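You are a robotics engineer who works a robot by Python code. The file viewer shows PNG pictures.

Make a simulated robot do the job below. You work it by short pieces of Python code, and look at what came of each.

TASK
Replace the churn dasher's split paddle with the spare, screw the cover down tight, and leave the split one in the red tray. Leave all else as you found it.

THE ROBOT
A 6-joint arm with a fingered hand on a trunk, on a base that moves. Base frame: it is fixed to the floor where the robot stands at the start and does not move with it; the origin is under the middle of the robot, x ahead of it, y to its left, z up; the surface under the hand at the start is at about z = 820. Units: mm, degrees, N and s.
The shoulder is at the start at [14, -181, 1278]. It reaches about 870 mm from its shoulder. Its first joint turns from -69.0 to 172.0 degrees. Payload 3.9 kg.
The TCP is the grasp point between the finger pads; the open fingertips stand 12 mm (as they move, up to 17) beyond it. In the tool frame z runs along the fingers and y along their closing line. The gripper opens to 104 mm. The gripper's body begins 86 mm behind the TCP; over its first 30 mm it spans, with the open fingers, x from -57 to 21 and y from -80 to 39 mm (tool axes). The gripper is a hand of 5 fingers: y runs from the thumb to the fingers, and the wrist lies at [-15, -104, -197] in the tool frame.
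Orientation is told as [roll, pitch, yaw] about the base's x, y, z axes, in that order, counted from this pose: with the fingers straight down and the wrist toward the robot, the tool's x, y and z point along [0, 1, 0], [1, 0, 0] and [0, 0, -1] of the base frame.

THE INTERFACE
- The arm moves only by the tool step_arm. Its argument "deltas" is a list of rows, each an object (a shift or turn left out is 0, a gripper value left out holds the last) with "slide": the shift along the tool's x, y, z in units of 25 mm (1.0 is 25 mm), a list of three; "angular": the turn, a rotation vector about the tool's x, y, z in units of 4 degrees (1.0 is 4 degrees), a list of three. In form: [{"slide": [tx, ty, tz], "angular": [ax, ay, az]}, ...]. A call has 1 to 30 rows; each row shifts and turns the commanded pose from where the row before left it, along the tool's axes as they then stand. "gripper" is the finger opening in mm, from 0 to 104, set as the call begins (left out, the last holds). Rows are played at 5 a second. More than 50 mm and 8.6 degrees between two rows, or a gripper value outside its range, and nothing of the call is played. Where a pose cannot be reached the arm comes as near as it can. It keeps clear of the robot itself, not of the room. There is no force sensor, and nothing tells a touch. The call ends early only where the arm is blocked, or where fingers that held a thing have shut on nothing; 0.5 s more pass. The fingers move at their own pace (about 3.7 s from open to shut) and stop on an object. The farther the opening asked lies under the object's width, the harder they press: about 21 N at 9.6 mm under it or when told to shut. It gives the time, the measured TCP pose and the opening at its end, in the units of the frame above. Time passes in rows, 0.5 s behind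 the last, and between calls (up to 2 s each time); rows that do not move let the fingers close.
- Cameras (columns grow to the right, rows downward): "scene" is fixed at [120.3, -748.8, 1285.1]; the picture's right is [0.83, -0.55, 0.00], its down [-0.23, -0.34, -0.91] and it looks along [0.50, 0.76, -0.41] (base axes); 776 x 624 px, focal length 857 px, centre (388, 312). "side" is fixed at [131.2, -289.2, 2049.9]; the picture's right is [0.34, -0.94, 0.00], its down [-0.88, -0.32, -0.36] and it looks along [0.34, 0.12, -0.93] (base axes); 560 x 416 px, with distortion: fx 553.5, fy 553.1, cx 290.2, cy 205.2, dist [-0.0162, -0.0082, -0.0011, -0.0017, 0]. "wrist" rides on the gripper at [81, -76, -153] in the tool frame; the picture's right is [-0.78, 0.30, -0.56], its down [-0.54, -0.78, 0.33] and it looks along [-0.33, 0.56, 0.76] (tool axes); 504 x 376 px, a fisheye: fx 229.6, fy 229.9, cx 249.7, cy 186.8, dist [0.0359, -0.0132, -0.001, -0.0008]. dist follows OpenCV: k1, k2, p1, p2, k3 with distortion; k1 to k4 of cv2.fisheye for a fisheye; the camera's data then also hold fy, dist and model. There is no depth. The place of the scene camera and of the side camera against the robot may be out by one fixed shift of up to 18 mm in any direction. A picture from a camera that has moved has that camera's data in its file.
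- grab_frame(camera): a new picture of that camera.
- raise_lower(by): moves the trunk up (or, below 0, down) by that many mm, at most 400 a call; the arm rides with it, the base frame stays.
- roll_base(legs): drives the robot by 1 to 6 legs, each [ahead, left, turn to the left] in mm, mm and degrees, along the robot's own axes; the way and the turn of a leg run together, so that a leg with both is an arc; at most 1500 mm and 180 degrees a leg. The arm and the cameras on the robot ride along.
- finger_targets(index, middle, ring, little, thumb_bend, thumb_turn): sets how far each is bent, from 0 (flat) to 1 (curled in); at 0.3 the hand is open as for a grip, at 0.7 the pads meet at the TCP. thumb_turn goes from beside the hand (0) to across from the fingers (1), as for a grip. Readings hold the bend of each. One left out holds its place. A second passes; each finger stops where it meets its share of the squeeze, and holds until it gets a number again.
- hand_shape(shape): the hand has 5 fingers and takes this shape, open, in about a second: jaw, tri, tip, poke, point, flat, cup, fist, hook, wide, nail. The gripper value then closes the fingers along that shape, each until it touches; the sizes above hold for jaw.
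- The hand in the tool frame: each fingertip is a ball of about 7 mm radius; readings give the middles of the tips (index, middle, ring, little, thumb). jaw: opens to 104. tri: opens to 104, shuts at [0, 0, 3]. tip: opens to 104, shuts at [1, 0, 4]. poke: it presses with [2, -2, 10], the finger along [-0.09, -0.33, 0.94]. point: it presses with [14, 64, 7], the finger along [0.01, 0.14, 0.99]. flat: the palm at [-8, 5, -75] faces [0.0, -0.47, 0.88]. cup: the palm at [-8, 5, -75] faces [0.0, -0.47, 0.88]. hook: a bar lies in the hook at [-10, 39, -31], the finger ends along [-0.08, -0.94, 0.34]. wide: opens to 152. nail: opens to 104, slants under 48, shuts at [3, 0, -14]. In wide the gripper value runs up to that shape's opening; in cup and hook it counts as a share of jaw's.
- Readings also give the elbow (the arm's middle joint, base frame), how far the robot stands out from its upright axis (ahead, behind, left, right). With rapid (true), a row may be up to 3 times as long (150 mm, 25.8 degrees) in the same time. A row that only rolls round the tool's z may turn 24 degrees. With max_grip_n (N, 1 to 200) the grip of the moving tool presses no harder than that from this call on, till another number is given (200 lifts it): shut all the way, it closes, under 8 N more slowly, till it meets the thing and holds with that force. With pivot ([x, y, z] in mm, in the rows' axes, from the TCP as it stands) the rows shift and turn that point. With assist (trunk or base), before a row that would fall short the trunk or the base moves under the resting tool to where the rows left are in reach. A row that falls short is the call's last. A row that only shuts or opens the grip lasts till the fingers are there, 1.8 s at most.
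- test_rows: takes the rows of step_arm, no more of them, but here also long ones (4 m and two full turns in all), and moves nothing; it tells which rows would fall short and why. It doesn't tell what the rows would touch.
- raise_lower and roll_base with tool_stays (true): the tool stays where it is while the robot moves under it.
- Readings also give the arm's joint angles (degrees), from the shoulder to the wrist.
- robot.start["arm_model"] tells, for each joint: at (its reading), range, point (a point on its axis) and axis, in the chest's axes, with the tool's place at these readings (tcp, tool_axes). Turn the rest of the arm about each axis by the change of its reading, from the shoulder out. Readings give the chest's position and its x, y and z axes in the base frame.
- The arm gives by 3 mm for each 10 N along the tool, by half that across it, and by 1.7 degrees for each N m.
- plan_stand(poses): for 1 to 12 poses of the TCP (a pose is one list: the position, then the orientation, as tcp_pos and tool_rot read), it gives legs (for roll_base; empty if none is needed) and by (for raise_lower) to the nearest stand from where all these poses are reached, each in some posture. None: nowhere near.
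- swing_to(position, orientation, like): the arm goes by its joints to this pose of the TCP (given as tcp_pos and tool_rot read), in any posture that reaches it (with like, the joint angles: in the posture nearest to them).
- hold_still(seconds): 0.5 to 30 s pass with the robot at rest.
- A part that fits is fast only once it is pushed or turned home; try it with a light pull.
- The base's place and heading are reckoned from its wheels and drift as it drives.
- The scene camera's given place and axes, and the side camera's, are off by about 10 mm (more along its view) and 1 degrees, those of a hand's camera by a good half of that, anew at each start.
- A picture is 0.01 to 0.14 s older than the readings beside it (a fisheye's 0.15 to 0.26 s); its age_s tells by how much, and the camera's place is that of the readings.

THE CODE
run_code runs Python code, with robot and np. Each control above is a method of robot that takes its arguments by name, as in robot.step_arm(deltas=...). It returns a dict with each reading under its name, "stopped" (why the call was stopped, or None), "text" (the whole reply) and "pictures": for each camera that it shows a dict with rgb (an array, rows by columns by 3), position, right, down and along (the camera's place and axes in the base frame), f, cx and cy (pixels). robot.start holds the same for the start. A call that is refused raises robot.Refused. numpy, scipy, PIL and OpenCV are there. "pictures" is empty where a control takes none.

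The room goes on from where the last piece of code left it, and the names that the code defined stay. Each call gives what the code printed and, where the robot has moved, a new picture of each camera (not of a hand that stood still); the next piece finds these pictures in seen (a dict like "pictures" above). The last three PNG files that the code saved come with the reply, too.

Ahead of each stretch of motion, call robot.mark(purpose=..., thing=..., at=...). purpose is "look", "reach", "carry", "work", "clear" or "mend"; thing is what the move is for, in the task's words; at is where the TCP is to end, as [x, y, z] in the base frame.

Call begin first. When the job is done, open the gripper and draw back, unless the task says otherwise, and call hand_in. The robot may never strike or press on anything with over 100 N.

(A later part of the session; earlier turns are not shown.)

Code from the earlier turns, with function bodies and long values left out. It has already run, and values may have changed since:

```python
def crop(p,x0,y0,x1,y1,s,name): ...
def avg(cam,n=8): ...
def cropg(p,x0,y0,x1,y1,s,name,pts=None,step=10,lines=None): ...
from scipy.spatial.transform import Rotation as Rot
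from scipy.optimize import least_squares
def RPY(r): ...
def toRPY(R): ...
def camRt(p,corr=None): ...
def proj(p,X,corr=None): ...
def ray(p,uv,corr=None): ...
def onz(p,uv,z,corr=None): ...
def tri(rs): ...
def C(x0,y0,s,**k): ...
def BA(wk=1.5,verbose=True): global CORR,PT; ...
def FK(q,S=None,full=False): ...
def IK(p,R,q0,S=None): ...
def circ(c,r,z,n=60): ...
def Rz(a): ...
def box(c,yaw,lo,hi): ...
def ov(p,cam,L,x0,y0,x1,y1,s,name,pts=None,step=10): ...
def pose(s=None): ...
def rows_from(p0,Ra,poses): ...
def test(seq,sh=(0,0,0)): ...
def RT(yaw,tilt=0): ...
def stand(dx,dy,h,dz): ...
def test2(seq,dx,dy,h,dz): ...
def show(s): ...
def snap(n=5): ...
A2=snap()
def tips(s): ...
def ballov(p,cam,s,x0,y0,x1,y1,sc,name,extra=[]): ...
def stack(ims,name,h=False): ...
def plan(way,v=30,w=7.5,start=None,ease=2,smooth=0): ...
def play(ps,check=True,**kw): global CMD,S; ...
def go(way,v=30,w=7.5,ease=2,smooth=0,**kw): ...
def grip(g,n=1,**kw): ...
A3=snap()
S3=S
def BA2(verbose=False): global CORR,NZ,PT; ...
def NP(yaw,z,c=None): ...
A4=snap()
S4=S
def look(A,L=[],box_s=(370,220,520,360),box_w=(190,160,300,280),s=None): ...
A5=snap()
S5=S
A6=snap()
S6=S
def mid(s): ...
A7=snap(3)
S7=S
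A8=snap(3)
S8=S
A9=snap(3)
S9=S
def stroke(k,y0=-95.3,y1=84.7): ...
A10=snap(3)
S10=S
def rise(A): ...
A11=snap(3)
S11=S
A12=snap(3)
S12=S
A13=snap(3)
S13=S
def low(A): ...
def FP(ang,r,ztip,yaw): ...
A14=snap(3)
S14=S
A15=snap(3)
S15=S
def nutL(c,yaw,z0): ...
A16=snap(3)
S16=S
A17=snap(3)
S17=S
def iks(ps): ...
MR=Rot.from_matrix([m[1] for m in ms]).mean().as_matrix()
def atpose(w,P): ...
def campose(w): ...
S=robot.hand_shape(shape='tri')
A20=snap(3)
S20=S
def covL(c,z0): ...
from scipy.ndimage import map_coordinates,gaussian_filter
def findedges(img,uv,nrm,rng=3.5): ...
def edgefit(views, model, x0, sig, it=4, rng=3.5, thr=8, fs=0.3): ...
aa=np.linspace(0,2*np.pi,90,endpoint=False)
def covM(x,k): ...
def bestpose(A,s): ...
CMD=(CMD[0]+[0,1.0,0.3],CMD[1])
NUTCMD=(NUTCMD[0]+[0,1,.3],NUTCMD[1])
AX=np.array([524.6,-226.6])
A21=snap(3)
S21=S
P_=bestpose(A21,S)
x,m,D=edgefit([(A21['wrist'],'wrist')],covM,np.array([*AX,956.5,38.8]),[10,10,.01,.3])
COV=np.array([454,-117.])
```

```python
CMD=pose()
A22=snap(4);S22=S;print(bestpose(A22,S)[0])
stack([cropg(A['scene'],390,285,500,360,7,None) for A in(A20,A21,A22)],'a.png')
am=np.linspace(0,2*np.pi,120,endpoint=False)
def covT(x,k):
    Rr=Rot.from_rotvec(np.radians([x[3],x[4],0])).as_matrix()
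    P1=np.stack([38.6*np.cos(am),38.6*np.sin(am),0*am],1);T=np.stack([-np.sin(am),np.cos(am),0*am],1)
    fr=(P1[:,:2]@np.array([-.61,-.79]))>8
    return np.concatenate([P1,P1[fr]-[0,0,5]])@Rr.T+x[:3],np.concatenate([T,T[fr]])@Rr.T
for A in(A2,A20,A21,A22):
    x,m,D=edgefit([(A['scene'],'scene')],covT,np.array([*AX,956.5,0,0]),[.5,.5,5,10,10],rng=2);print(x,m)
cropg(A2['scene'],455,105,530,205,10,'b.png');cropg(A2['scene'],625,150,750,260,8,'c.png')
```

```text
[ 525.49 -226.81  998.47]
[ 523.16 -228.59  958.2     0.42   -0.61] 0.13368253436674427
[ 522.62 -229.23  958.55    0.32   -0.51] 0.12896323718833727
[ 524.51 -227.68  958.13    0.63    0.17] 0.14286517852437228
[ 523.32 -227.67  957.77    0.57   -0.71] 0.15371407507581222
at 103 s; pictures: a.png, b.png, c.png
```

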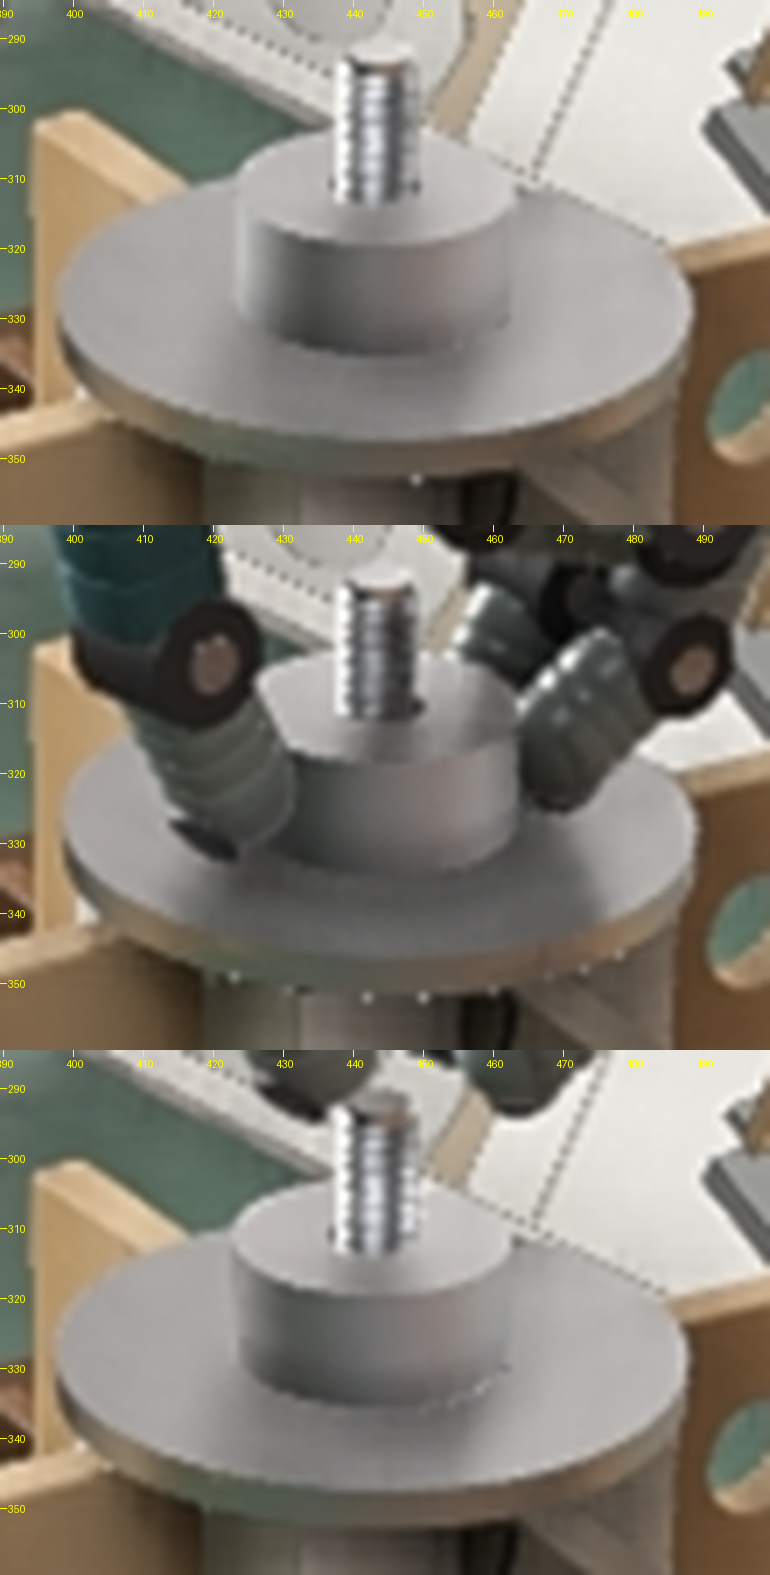

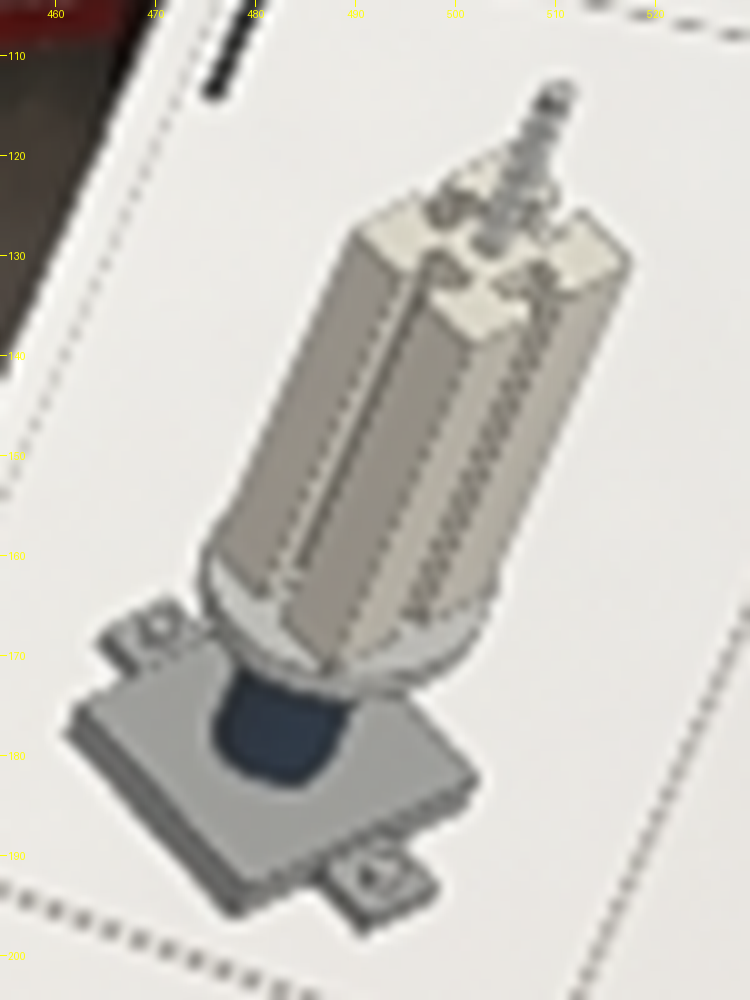

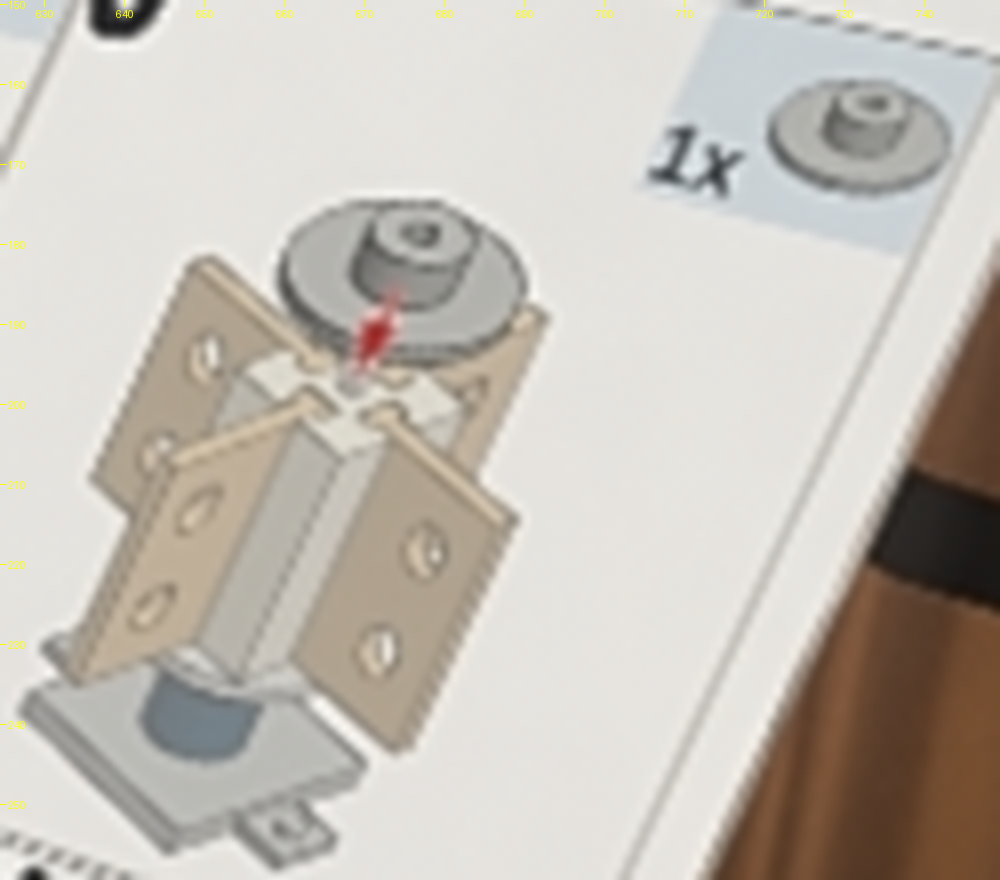

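```python
CMD=(np.array([525.2,-226.5,998.3]),RT(-5))
OFF=np.array([-0.2,1.2,0])
robot.mark(purpose='mend',thing='cover: grip again',at=[*AX,969])
go([NP(-25,994),NP(-40,968.8)],v=7,w=7,gripper=48)
A23=snap(3);S23=S;print(bestpose(A23,S)[0]-CMD[0])
x,m,D=edgefit([(atpose(A23['wrist'],CMD),'wrist')],covM,np.array([*AX,957,38.8]),[10,10,.01,.3],rng=2.5);print(x,CMD[1].T@(x[:3]-CMD[0]))
A23['wrist']=atpose(A23['wrist'],CMD)
look(A23,covL(x[:2],952),box_s=(370,240,520,370),box_w=(180,160,310,300))
```

```text
err [ 0.69  1.98 -0.3 ] [-0.15  0.13  0.3 ]
{'stopped': None, 't': 105.3, 'tcp_pos': [524.5, -223.7, 968.5], 'tool_rot': [-0.2, 0.0, -39.7], 'finger_gap': 47.6, 'bend': [0.52, 0.52, 0.95, 0.96, 0.51, 1.0], 'joint angles': [15.5, 25.4, 0.0, 93.3, -1.6, -83.0, 45.9]}
tips [[9.4, 30.8, 4.9], [-9.4, 31.2, 3.9], [-25.0, -7.0, -55.8], [-35.8, -8.3, -62.2], [-0.1, -32.0, 2.9]]
[0.96 1.17 0.24]
[ 522.2  -225.62  957.     38.82] [-0.99 -1.27 11.8 ]
at 105 s; pictures: scene, wrist, side, a.png, b.png
```

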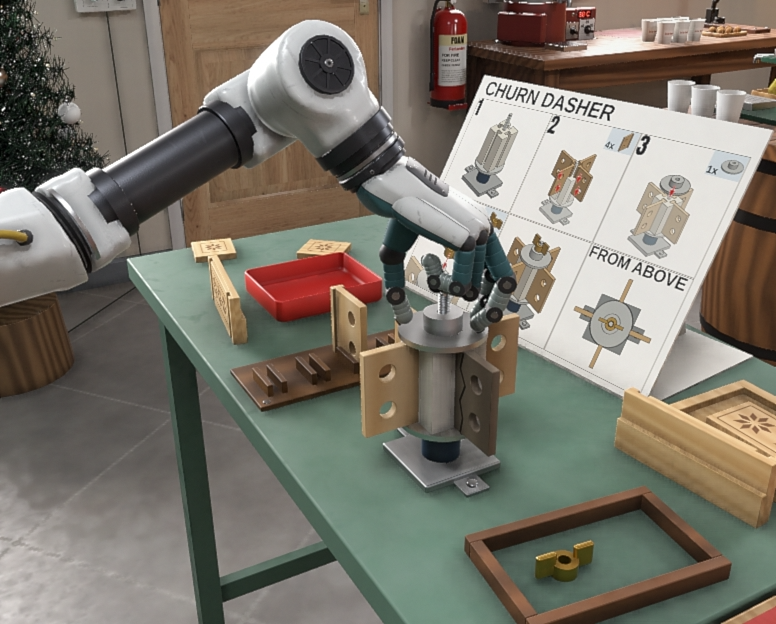

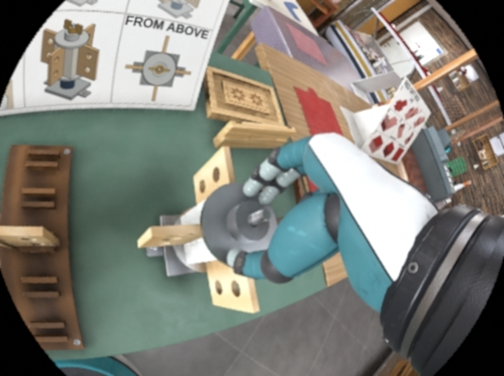

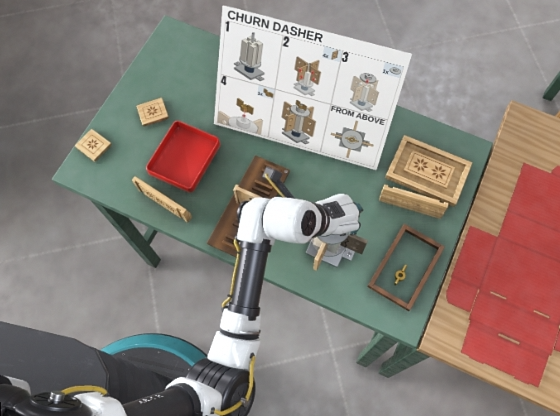

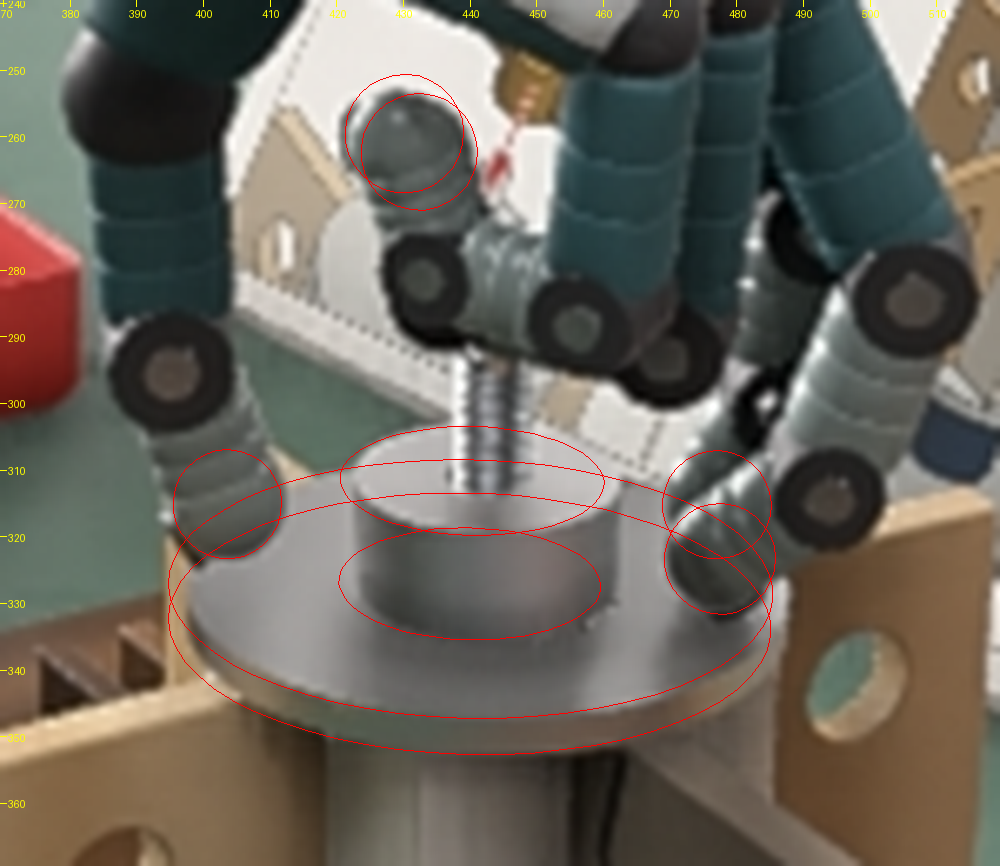

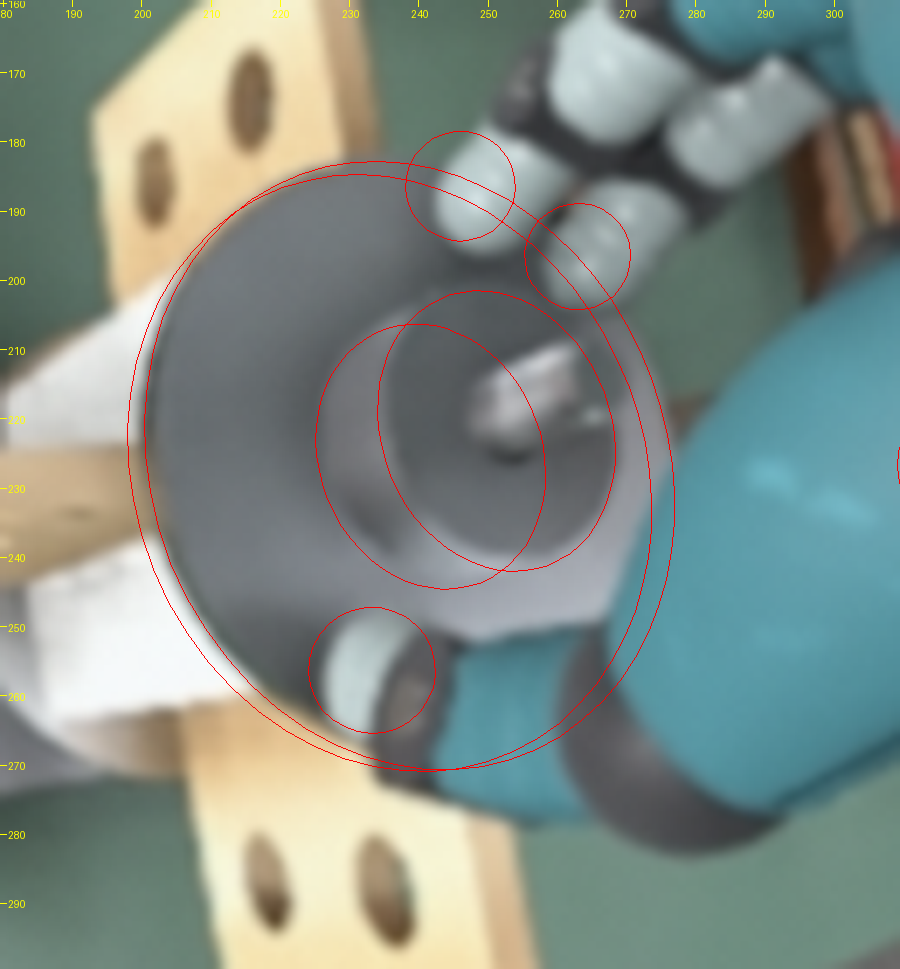

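```python
def covS(cp):
    def M(x,k):
        u=np.stack([np.cos(aa),np.sin(aa)],1);near=((cp[:2]-x[:2])@u.T)>x[3]
        return np.c_[x[:2]+x[3]*u,x[2]-5*near],np.stack([-np.sin(aa),np.cos(aa),0*aa],1)
    return M
rowsA=[];rowsb=[]
for A,s in[(A3,S3),(A4,S4),(A7,S7),(A15,S15),(A16,S16),(A17,S17),(A5,S5),(A14,S14),(A20,S20),(A6,S6),(A8,S8),(A9,S9),(A10,S10),(A11,S11),(A12,S12),(A13,S13),(A21,S21),(A22,S22),(A23,S23)]:
    P_=bestpose(A,s);w=atpose(A['wrist'],P_)
    x,m,D=edgefit([(w,'wrist')],covS(w['position']),np.array([*AX,957,38.3]),[10,10,.01,5],rng=3);print(s['tool_rot'][2],x,round(m,2),'tcp',P_[0],'in tool',P_[1].T@(x[:3]-P_[0]))
    if len(rowsb)<16: rowsA.append(np.c_[np.eye(2),P_[1][:2,:2]]);rowsb.append(x[:2])
print(np.linalg.lstsq(np.vstack(rowsA),np.concatenate(rowsb),rcond=None)[:2])
```

```text
-95.0 [ 523.17 -226.62  957.     39.11] 0.17 tcp [ 524.25 -226.55 1017.14] in tool [-1.08  0.3  60.14]
-95.4 [ 524.36 -226.04  957.     38.67] 0.13 tcp [ 523.49 -226.25  988.48] in tool [ 0.9  -0.29 31.48]
-95.5 [ 524.69 -226.34  957.     38.49] 0.17 tcp [ 524.75 -226.9   988.22] in tool [-0.12 -0.52 31.22]
-92.2 [ 523.49 -227.8   957.     38.64] 0.15 tcp [ 525.04 -227.7   993.94] in tool [-1.44  0.16 36.94]
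-90.7 [ 524.98 -226.83  957.     38.62] 0.18 tcp [ 525.9  -226.27  994.16] in tool [-0.83  0.6  37.16]
-49.7 [ 524.06 -226.08  957.     38.38] 0.12 tcp [ 524.85 -225.26  998.22] in tool [-0.81  0.08 41.23]
-5.1 [ 523.98 -227.17  957.     38.25] 0.16 tcp [ 524.88 -226.55  988.14] in tool [-0.49 -0.78 31.14]
-5.0 [ 523.78 -226.2   957.     37.99] 0.29 tcp [ 498.91 -206.27  999.74] in tool [-17.77  26.49  42.72]
-5.0 [ 524.52 -228.25  957.     38.5 ] 0.13 tcp [ 525.07 -225.38 1006.52] in tool [-2.73 -0.51 49.53]
84.9 [ 525.84 -226.73  957.     37.93] 0.29 tcp [ 525.9  -225.82  988.39] in tool [-0.02 -0.88 31.39]
84.9 [ 525.53 -225.37  957.     38.12] 0.29 tcp [ 525.2  -223.94  989.74] in tool [-0.58 -1.46 32.73]
84.9 [ 525.13 -226.43  957.     37.97] 0.32 tcp [ 524.91 -224.85  991.02] in tool [-0.54 -1.62 34.02]
88.1 [ 526.71 -226.45  957.     37.99] 0.34 tcp [ 527.04 -225.6   992.01] in tool [ 0.28 -0.88 35.01]
88.1 [ 525.57 -225.73  957.     38.16] 0.26 tcp [ 525.46 -224.64  992.68] in tool [-0.24 -1.08 35.68]
89.4 [ 526.7  -226.45  957.     38.24] 0.34 tcp [ 526.47 -226.09  994.17] in tool [-0.13 -0.51 37.17]
89.4 [ 525.19 -225.59  957.     38.18] 0.24 tcp [ 525.88 -225.    994.49] in tool [ 0.68 -0.81 37.48]
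-5.0 [ 523.79 -227.03  957.     38.45] 0.27 tcp [ 523.  -227.3  968. ] in tool [ 0.36  0.8  11.  ]
-4.9 [ 525.58 -228.84  957.     38.77] 0.17 tcp [ 525.49 -226.81  998.47] in tool [-1.94  0.25 41.48]
-39.7 [ 523.58 -225.72  957.     37.96] 0.13 tcp [ 524.15 -224.69  968.65] in tool [-1.14  0.22 11.65]
(array([ 524.78, -226.32,   -0.84,    0.1 ]), array([14.34]))
at 105 s; pictures: none, as the robot has not moved
```

```python
CORR['wrist']=CORR['wrist']+np.r_[MR.T@np.array([0.84,-0.1,0]),0,0,0]
AX=np.array([524.8,-226.3]);CMD=(CMD[0]+[0.6,0.3,0],CMD[1])
play([NP(-40,969)]*9,gripper=0)
A24=snap(3);S24=S
robot.mark(purpose='carry',thing='cover',at=[*COV,841])
go([NP(-32,974)],v=1.5,w=3,ease=1)
A25=snap(3);S25=S
stack([cropg(A['scene'],380,275,510,360,7,None) for A in(A24,A25)],'a.png')
for A in(A23,A24,A25):
    x,m,D=edgefit([(A['scene'],'scene')],covT,np.array([*AX,957+(4 if A is A25 else 0),0,0]),[.15,.15,5,10,10],rng=2);print(x,m)
```

```text
err [ 0.29  1.68 -1.  ] [-0.22  0.05  0.3 ]
{'stopped': None, 't': 108.3, 'tcp_pos': [524.3, -223.7, 968.0], 'tool_rot': [-0.2, -0.1, -39.7], 'finger_gap': 24.8, 'bend': [0.61, 0.6, 1.0, 1.0, 0.59, 1.0], 'joint angles': [15.3, 25.4, 0.0, 93.5, -1.7, -83.0, 45.9]}
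tips [[10.1, 19.1, 4.9], [-8.7, 20.6, 4.0], [-25.2, -5.4, -65.8], [-37.4, -5.7, -70.3], [0.2, -21.2, 2.3]]
err [-0.69 -0.41 -0.5 ] [-0.28 -0.06 -0.  ]
{'stopped': None, 't': 109.8, 'tcp_pos': [523.2, -225.9, 973.5], 'tool_rot': [-0.2, -0.2, -32.0], 'finger_gap': 24.8, 'bend': [0.61, 0.6, 1.0, 1.0, 0.59, 1.0], 'joint angles': [13.7, 28.3, 0.0, 95.9, 4.4, -80.6, 40.3]}
tips [[10.1, 19.1, 4.9], [-8.7, 20.6, 4.0], [-25.2, -5.4, -65.8], [-37.4, -5.7, -70.3], [0.6, -20.3, 1.9]]
[ 524.47 -226.26  956.52    0.03   -0.32] 0.1288473094788837
[ 524.07 -226.27  956.1    -0.88    0.16] 0.14720557777240464
[ 523.76 -226.33  962.02    0.21    0.04] 0.14014985270635924
at 110 s; pictures: scene, wrist, side, a.png
```

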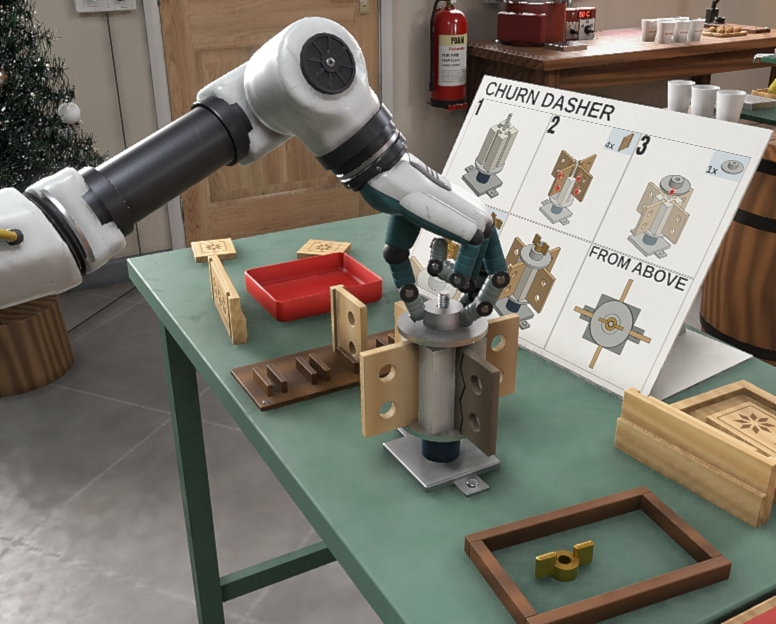

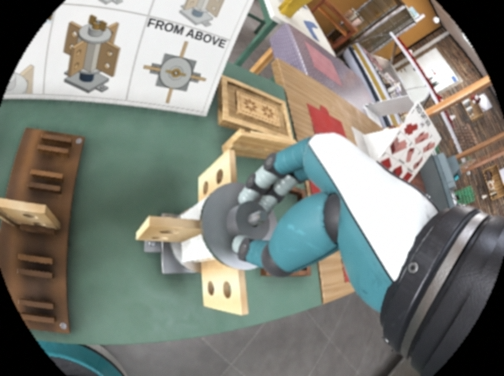

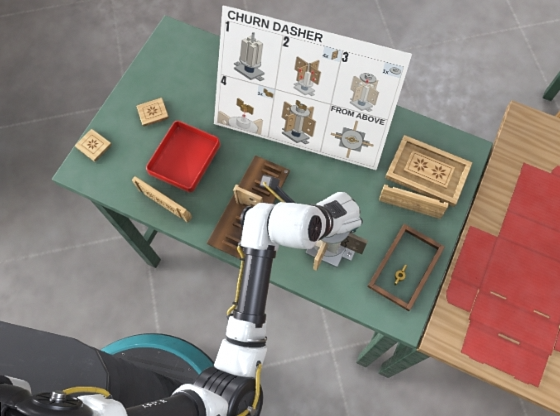

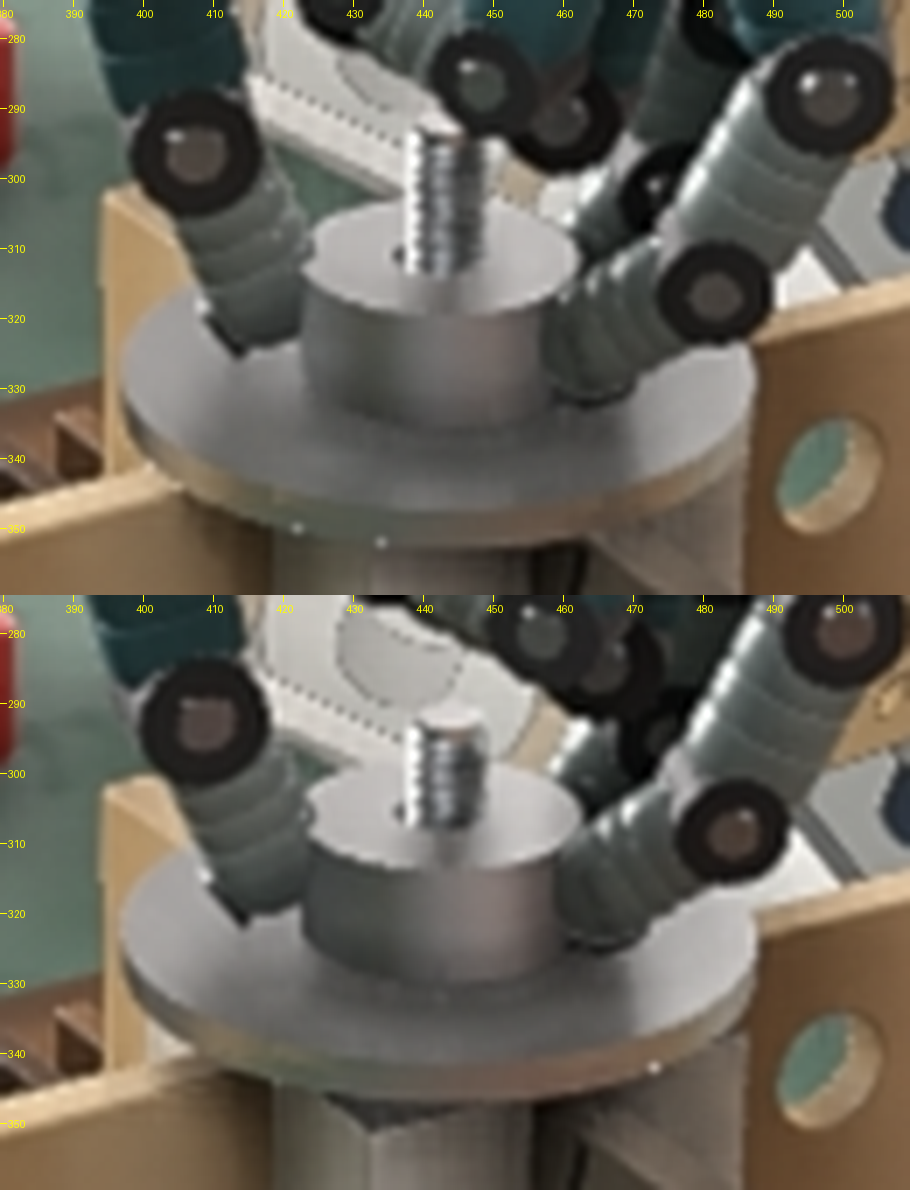

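```python
OFF=np.array([-0.2,0.4,0])
go([NP(-30,977),NP(-8,1013)],v=3,w=3,ease=1)
A26=snap(3);S26=S
x,m,D=edgefit([(A26['scene'],'scene')],covT,np.array([*AX,1001,0,0]),[.15,.15,5,10,10],rng=2);print(x,m,bestpose(A26,S)[0]-CMD[0])
cropg(A26['scene'],380,225,510,360,7,'a.png')
```

```text
err [-0.13 -0.25 -0.5 ] [-0.3   0.04 -0.2 ]
{'stopped': None, 't': 113.3, 'tcp_pos': [524.3, -226.3, 1012.5], 'tool_rot': [-0.3, 0.0, -8.2], 'finger_gap': 22.6, 'bend': [0.61, 0.61, 1.0, 1.0, 0.58, 1.0], 'joint angles': [11.4, 41.1, 0.0, 102.1, 28.3, -76.3, 23.2]}
tips [[9.7, 17.5, 3.7], [-7.8, 18.6, 4.3], [-24.4, -4.0, -65.1], [-37.4, -5.7, -70.3], [0.7, -21.3, 3.8]]
[ 522.1  -226.33 1000.62   -0.46    0.04] 0.14954337947398302 [-0.32 -0.01 -0.2 ]
at 113 s; pictures: scene, wrist, side, a.png
```

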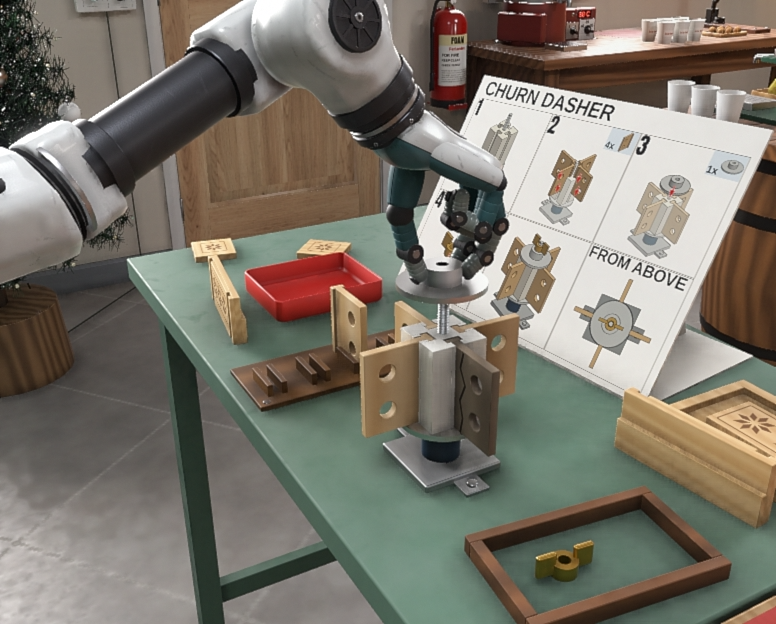

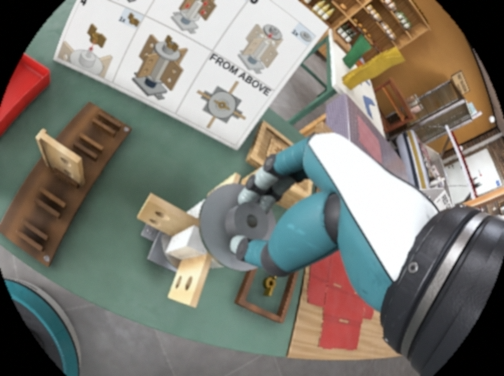

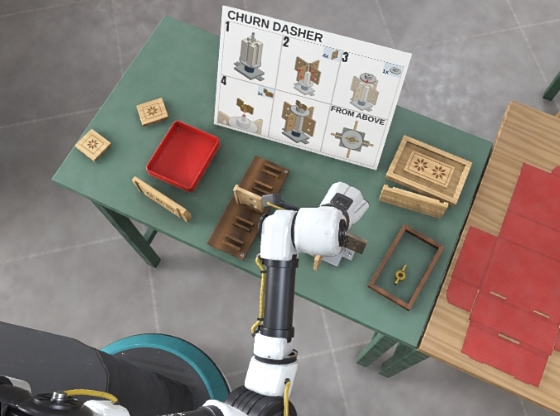

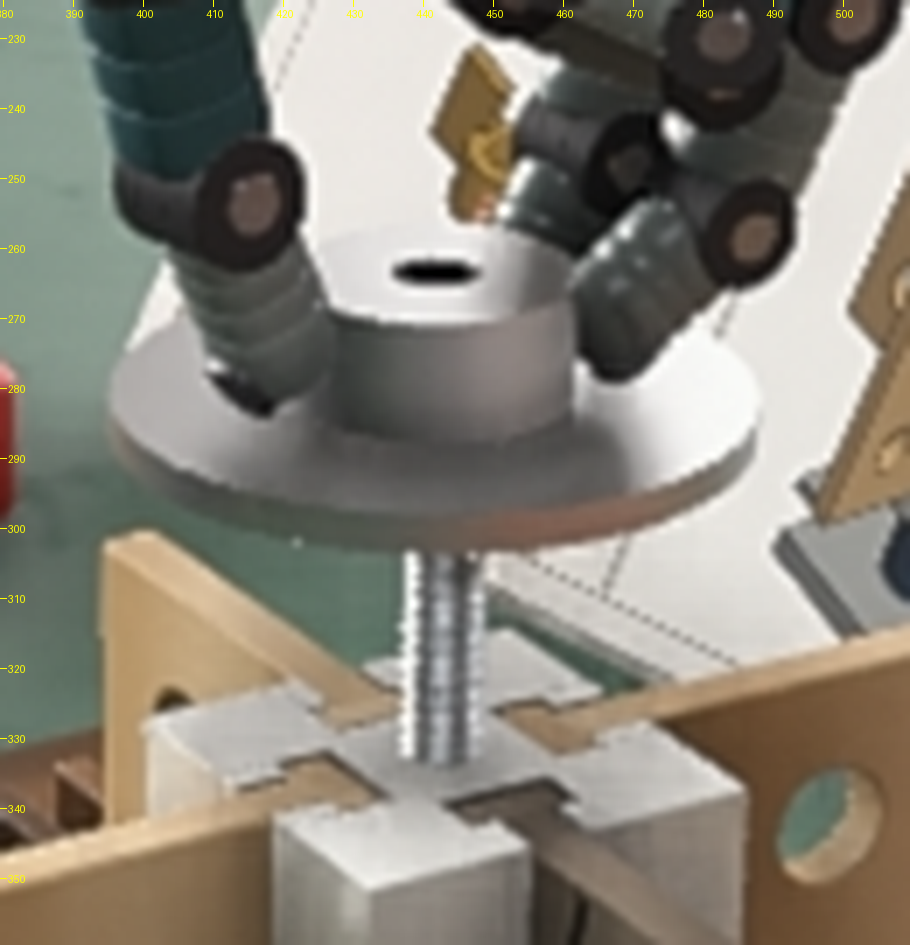

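```python
ps=plan([NP(-5,1012,(500,-190)),NP(0,975,COV),NP(0,848,COV)],v=30,smooth=1.3)
ps+=plan([NP(0,839.3,COV)],v=4,ease=1,start=ps[-1])
play(ps)
A27=snap(3);S27=S
look(A27,covL(COV,822.5),box_s=(250,330,400,470),box_w=(180,160,310,300))
```

```text
err [-0.9 -0.6  0.8] [ 0.  -0.1  0.2]
{'stopped': None, 't': 116.7, 'tcp_pos': [452.7, -117.4, 840.1], 'tool_rot': [0.0, -0.1, 0.2], 'finger_gap': 22.8, 'bend': [0.61, 0.6, 1.0, 1.0, 0.59, 1.0], 'joint angles': [-3.3, 17.2, 0.0, 98.5, 10.0, -58.3, 11.7]}
tips [[9.3, 18.3, 4.1], [-8.8, 18.7, 3.4], [-24.4, -4.0, -65.1], [-37.4, -5.7, -70.3], [0.7, -21.3, 3.8]]
at 117 s; pictures: scene, wrist, side, a.png, b.png
```

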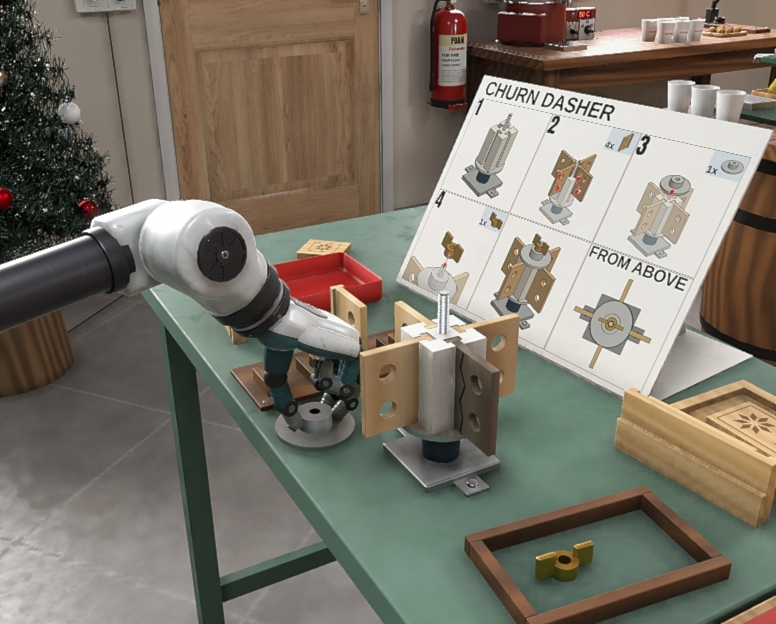

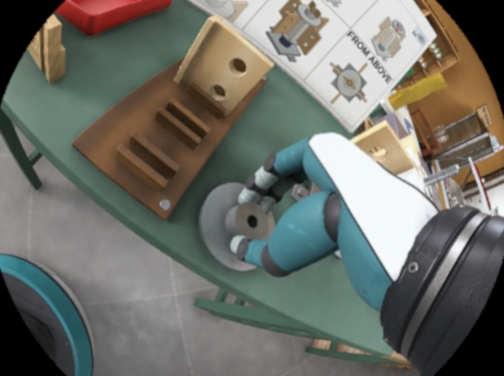

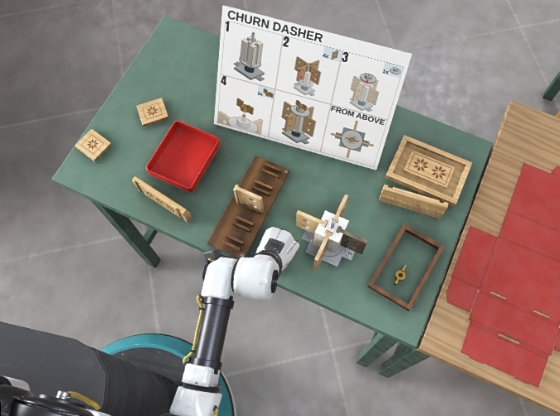

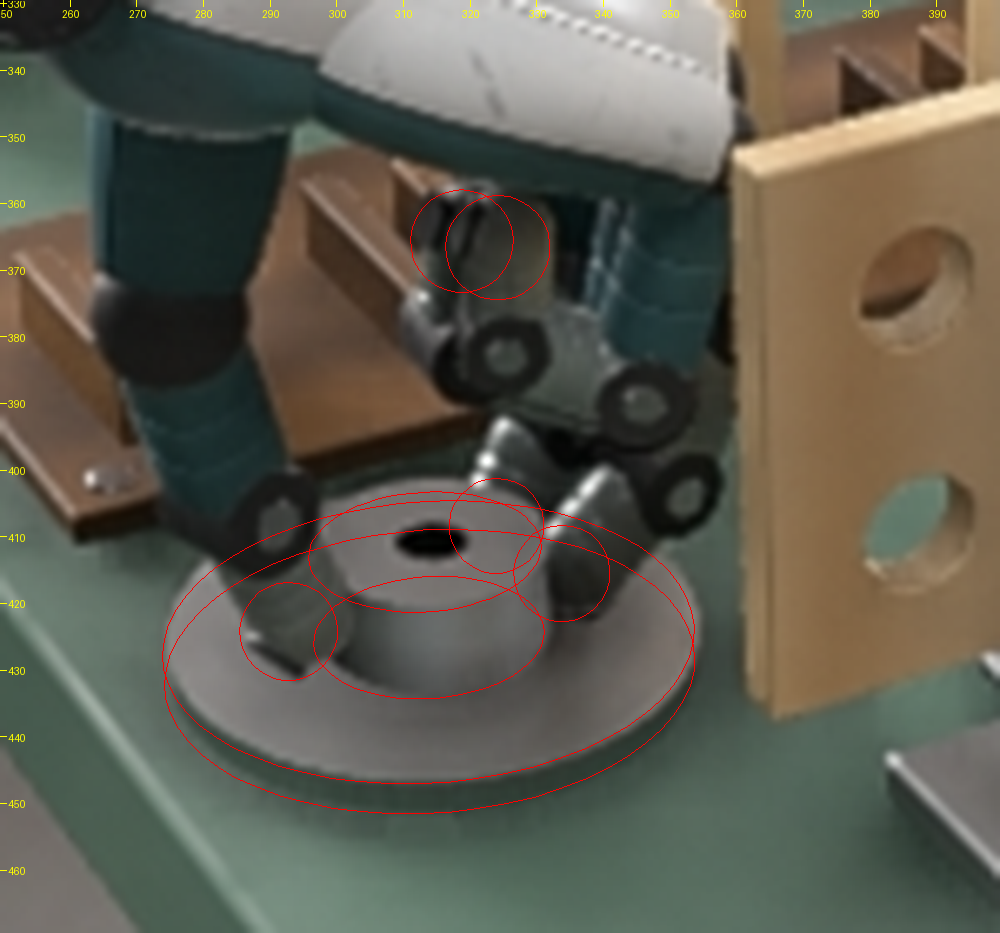

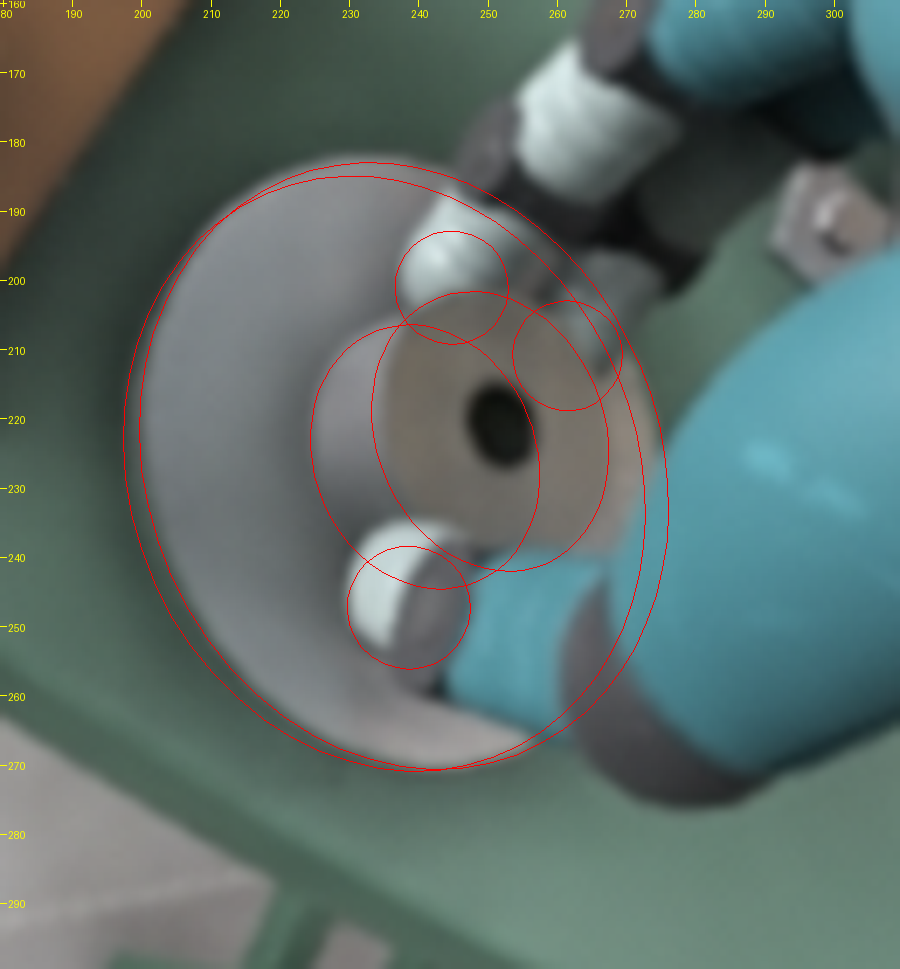

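```python
COVCMD=CMD
robot.mark(purpose='clear',thing='cover',at=[*COV,960])
grip(46)
A28=snap(3);S28=S
HY=-5.3
def HP(r,t=0): return AX+Rz(HY)[:2,:2]@np.array([t,-r])
RG_=45
def PP(z,r=None,t=0): return (np.r_[HP(RG_ if r is None else r,t),z],RT(HY))
robot.mark(purpose='reach',thing='split paddle',at=PP(946.5)[0].tolist())
ps=plan([NP(0,965,COV),NP(-2,1015,(480,-180)),(np.r_[HP(RG_),1012],RT(HY)),PP(972)],v=32,smooth=1.1)
print(iks(ps)[:,1]);play(ps)
A29=snap(5);S29=S;C29=CMD;print(bestpose(A29,S)[0]-CMD[0])
cropg(A27['scene'],390,300,510,385,9,'a.png');cropg(A29['wrist'],150,150,300,290,7,'b.png');cropg(A27['side'],305,200,375,260,14,'c.png')
```

```text
err [-1.  -0.1  0.5] [ 0.  -0.2  0.2]
{'stopped': None, 't': 118.0, 'tcp_pos': [452.6, -116.9, 839.8], 'tool_rot': [0.0, -0.2, 0.2], 'finger_gap': 46.4, 'bend': [0.52, 0.52, 0.96, 0.97, 0.51, 1.0], 'joint angles': [-3.2, 17.1, 0.0, 98.4, 9.9, -58.3, 11.7]}
tips [[8.1, 29.1, 4.3], [-8.7, 29.9, 3.7], [-24.8, -6.4, -56.2], [-36.4, -6.9, -63.6], [0.0, -30.9, 3.6]]
[18.14 19.44 21.57 23.99 27.98 33.62 40.14 45.26 48.29 49.48 48.52 46.9  45.74]
err [-0.44  0.61  0.8 ] [ 0.1  -0.01  0.3 ]
{'stopped': None, 't': 121.1, 'tcp_pos': [520.2, -270.5, 972.8], 'tool_rot': [0.1, 0.0, -5.0], 'finger_gap': 46.5, 'bend': [0.52, 0.52, 0.95, 0.96, 0.51, 1.0], 'joint angles': [7.4, 46.2, 0.0, 94.2, 36.2, -64.6, 17.2]}
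tips [[8.1, 29.1, 4.3], [-8.7, 29.9, 3.7], [-24.4, -7.1, -55.8], [-35.9, -8.2, -62.7], [0.0, -30.9, 3.6]]
[-0.86  0.27  0.75]
at 121 s; pictures: scene, wrist, side, a.png, b.png, c.png
```

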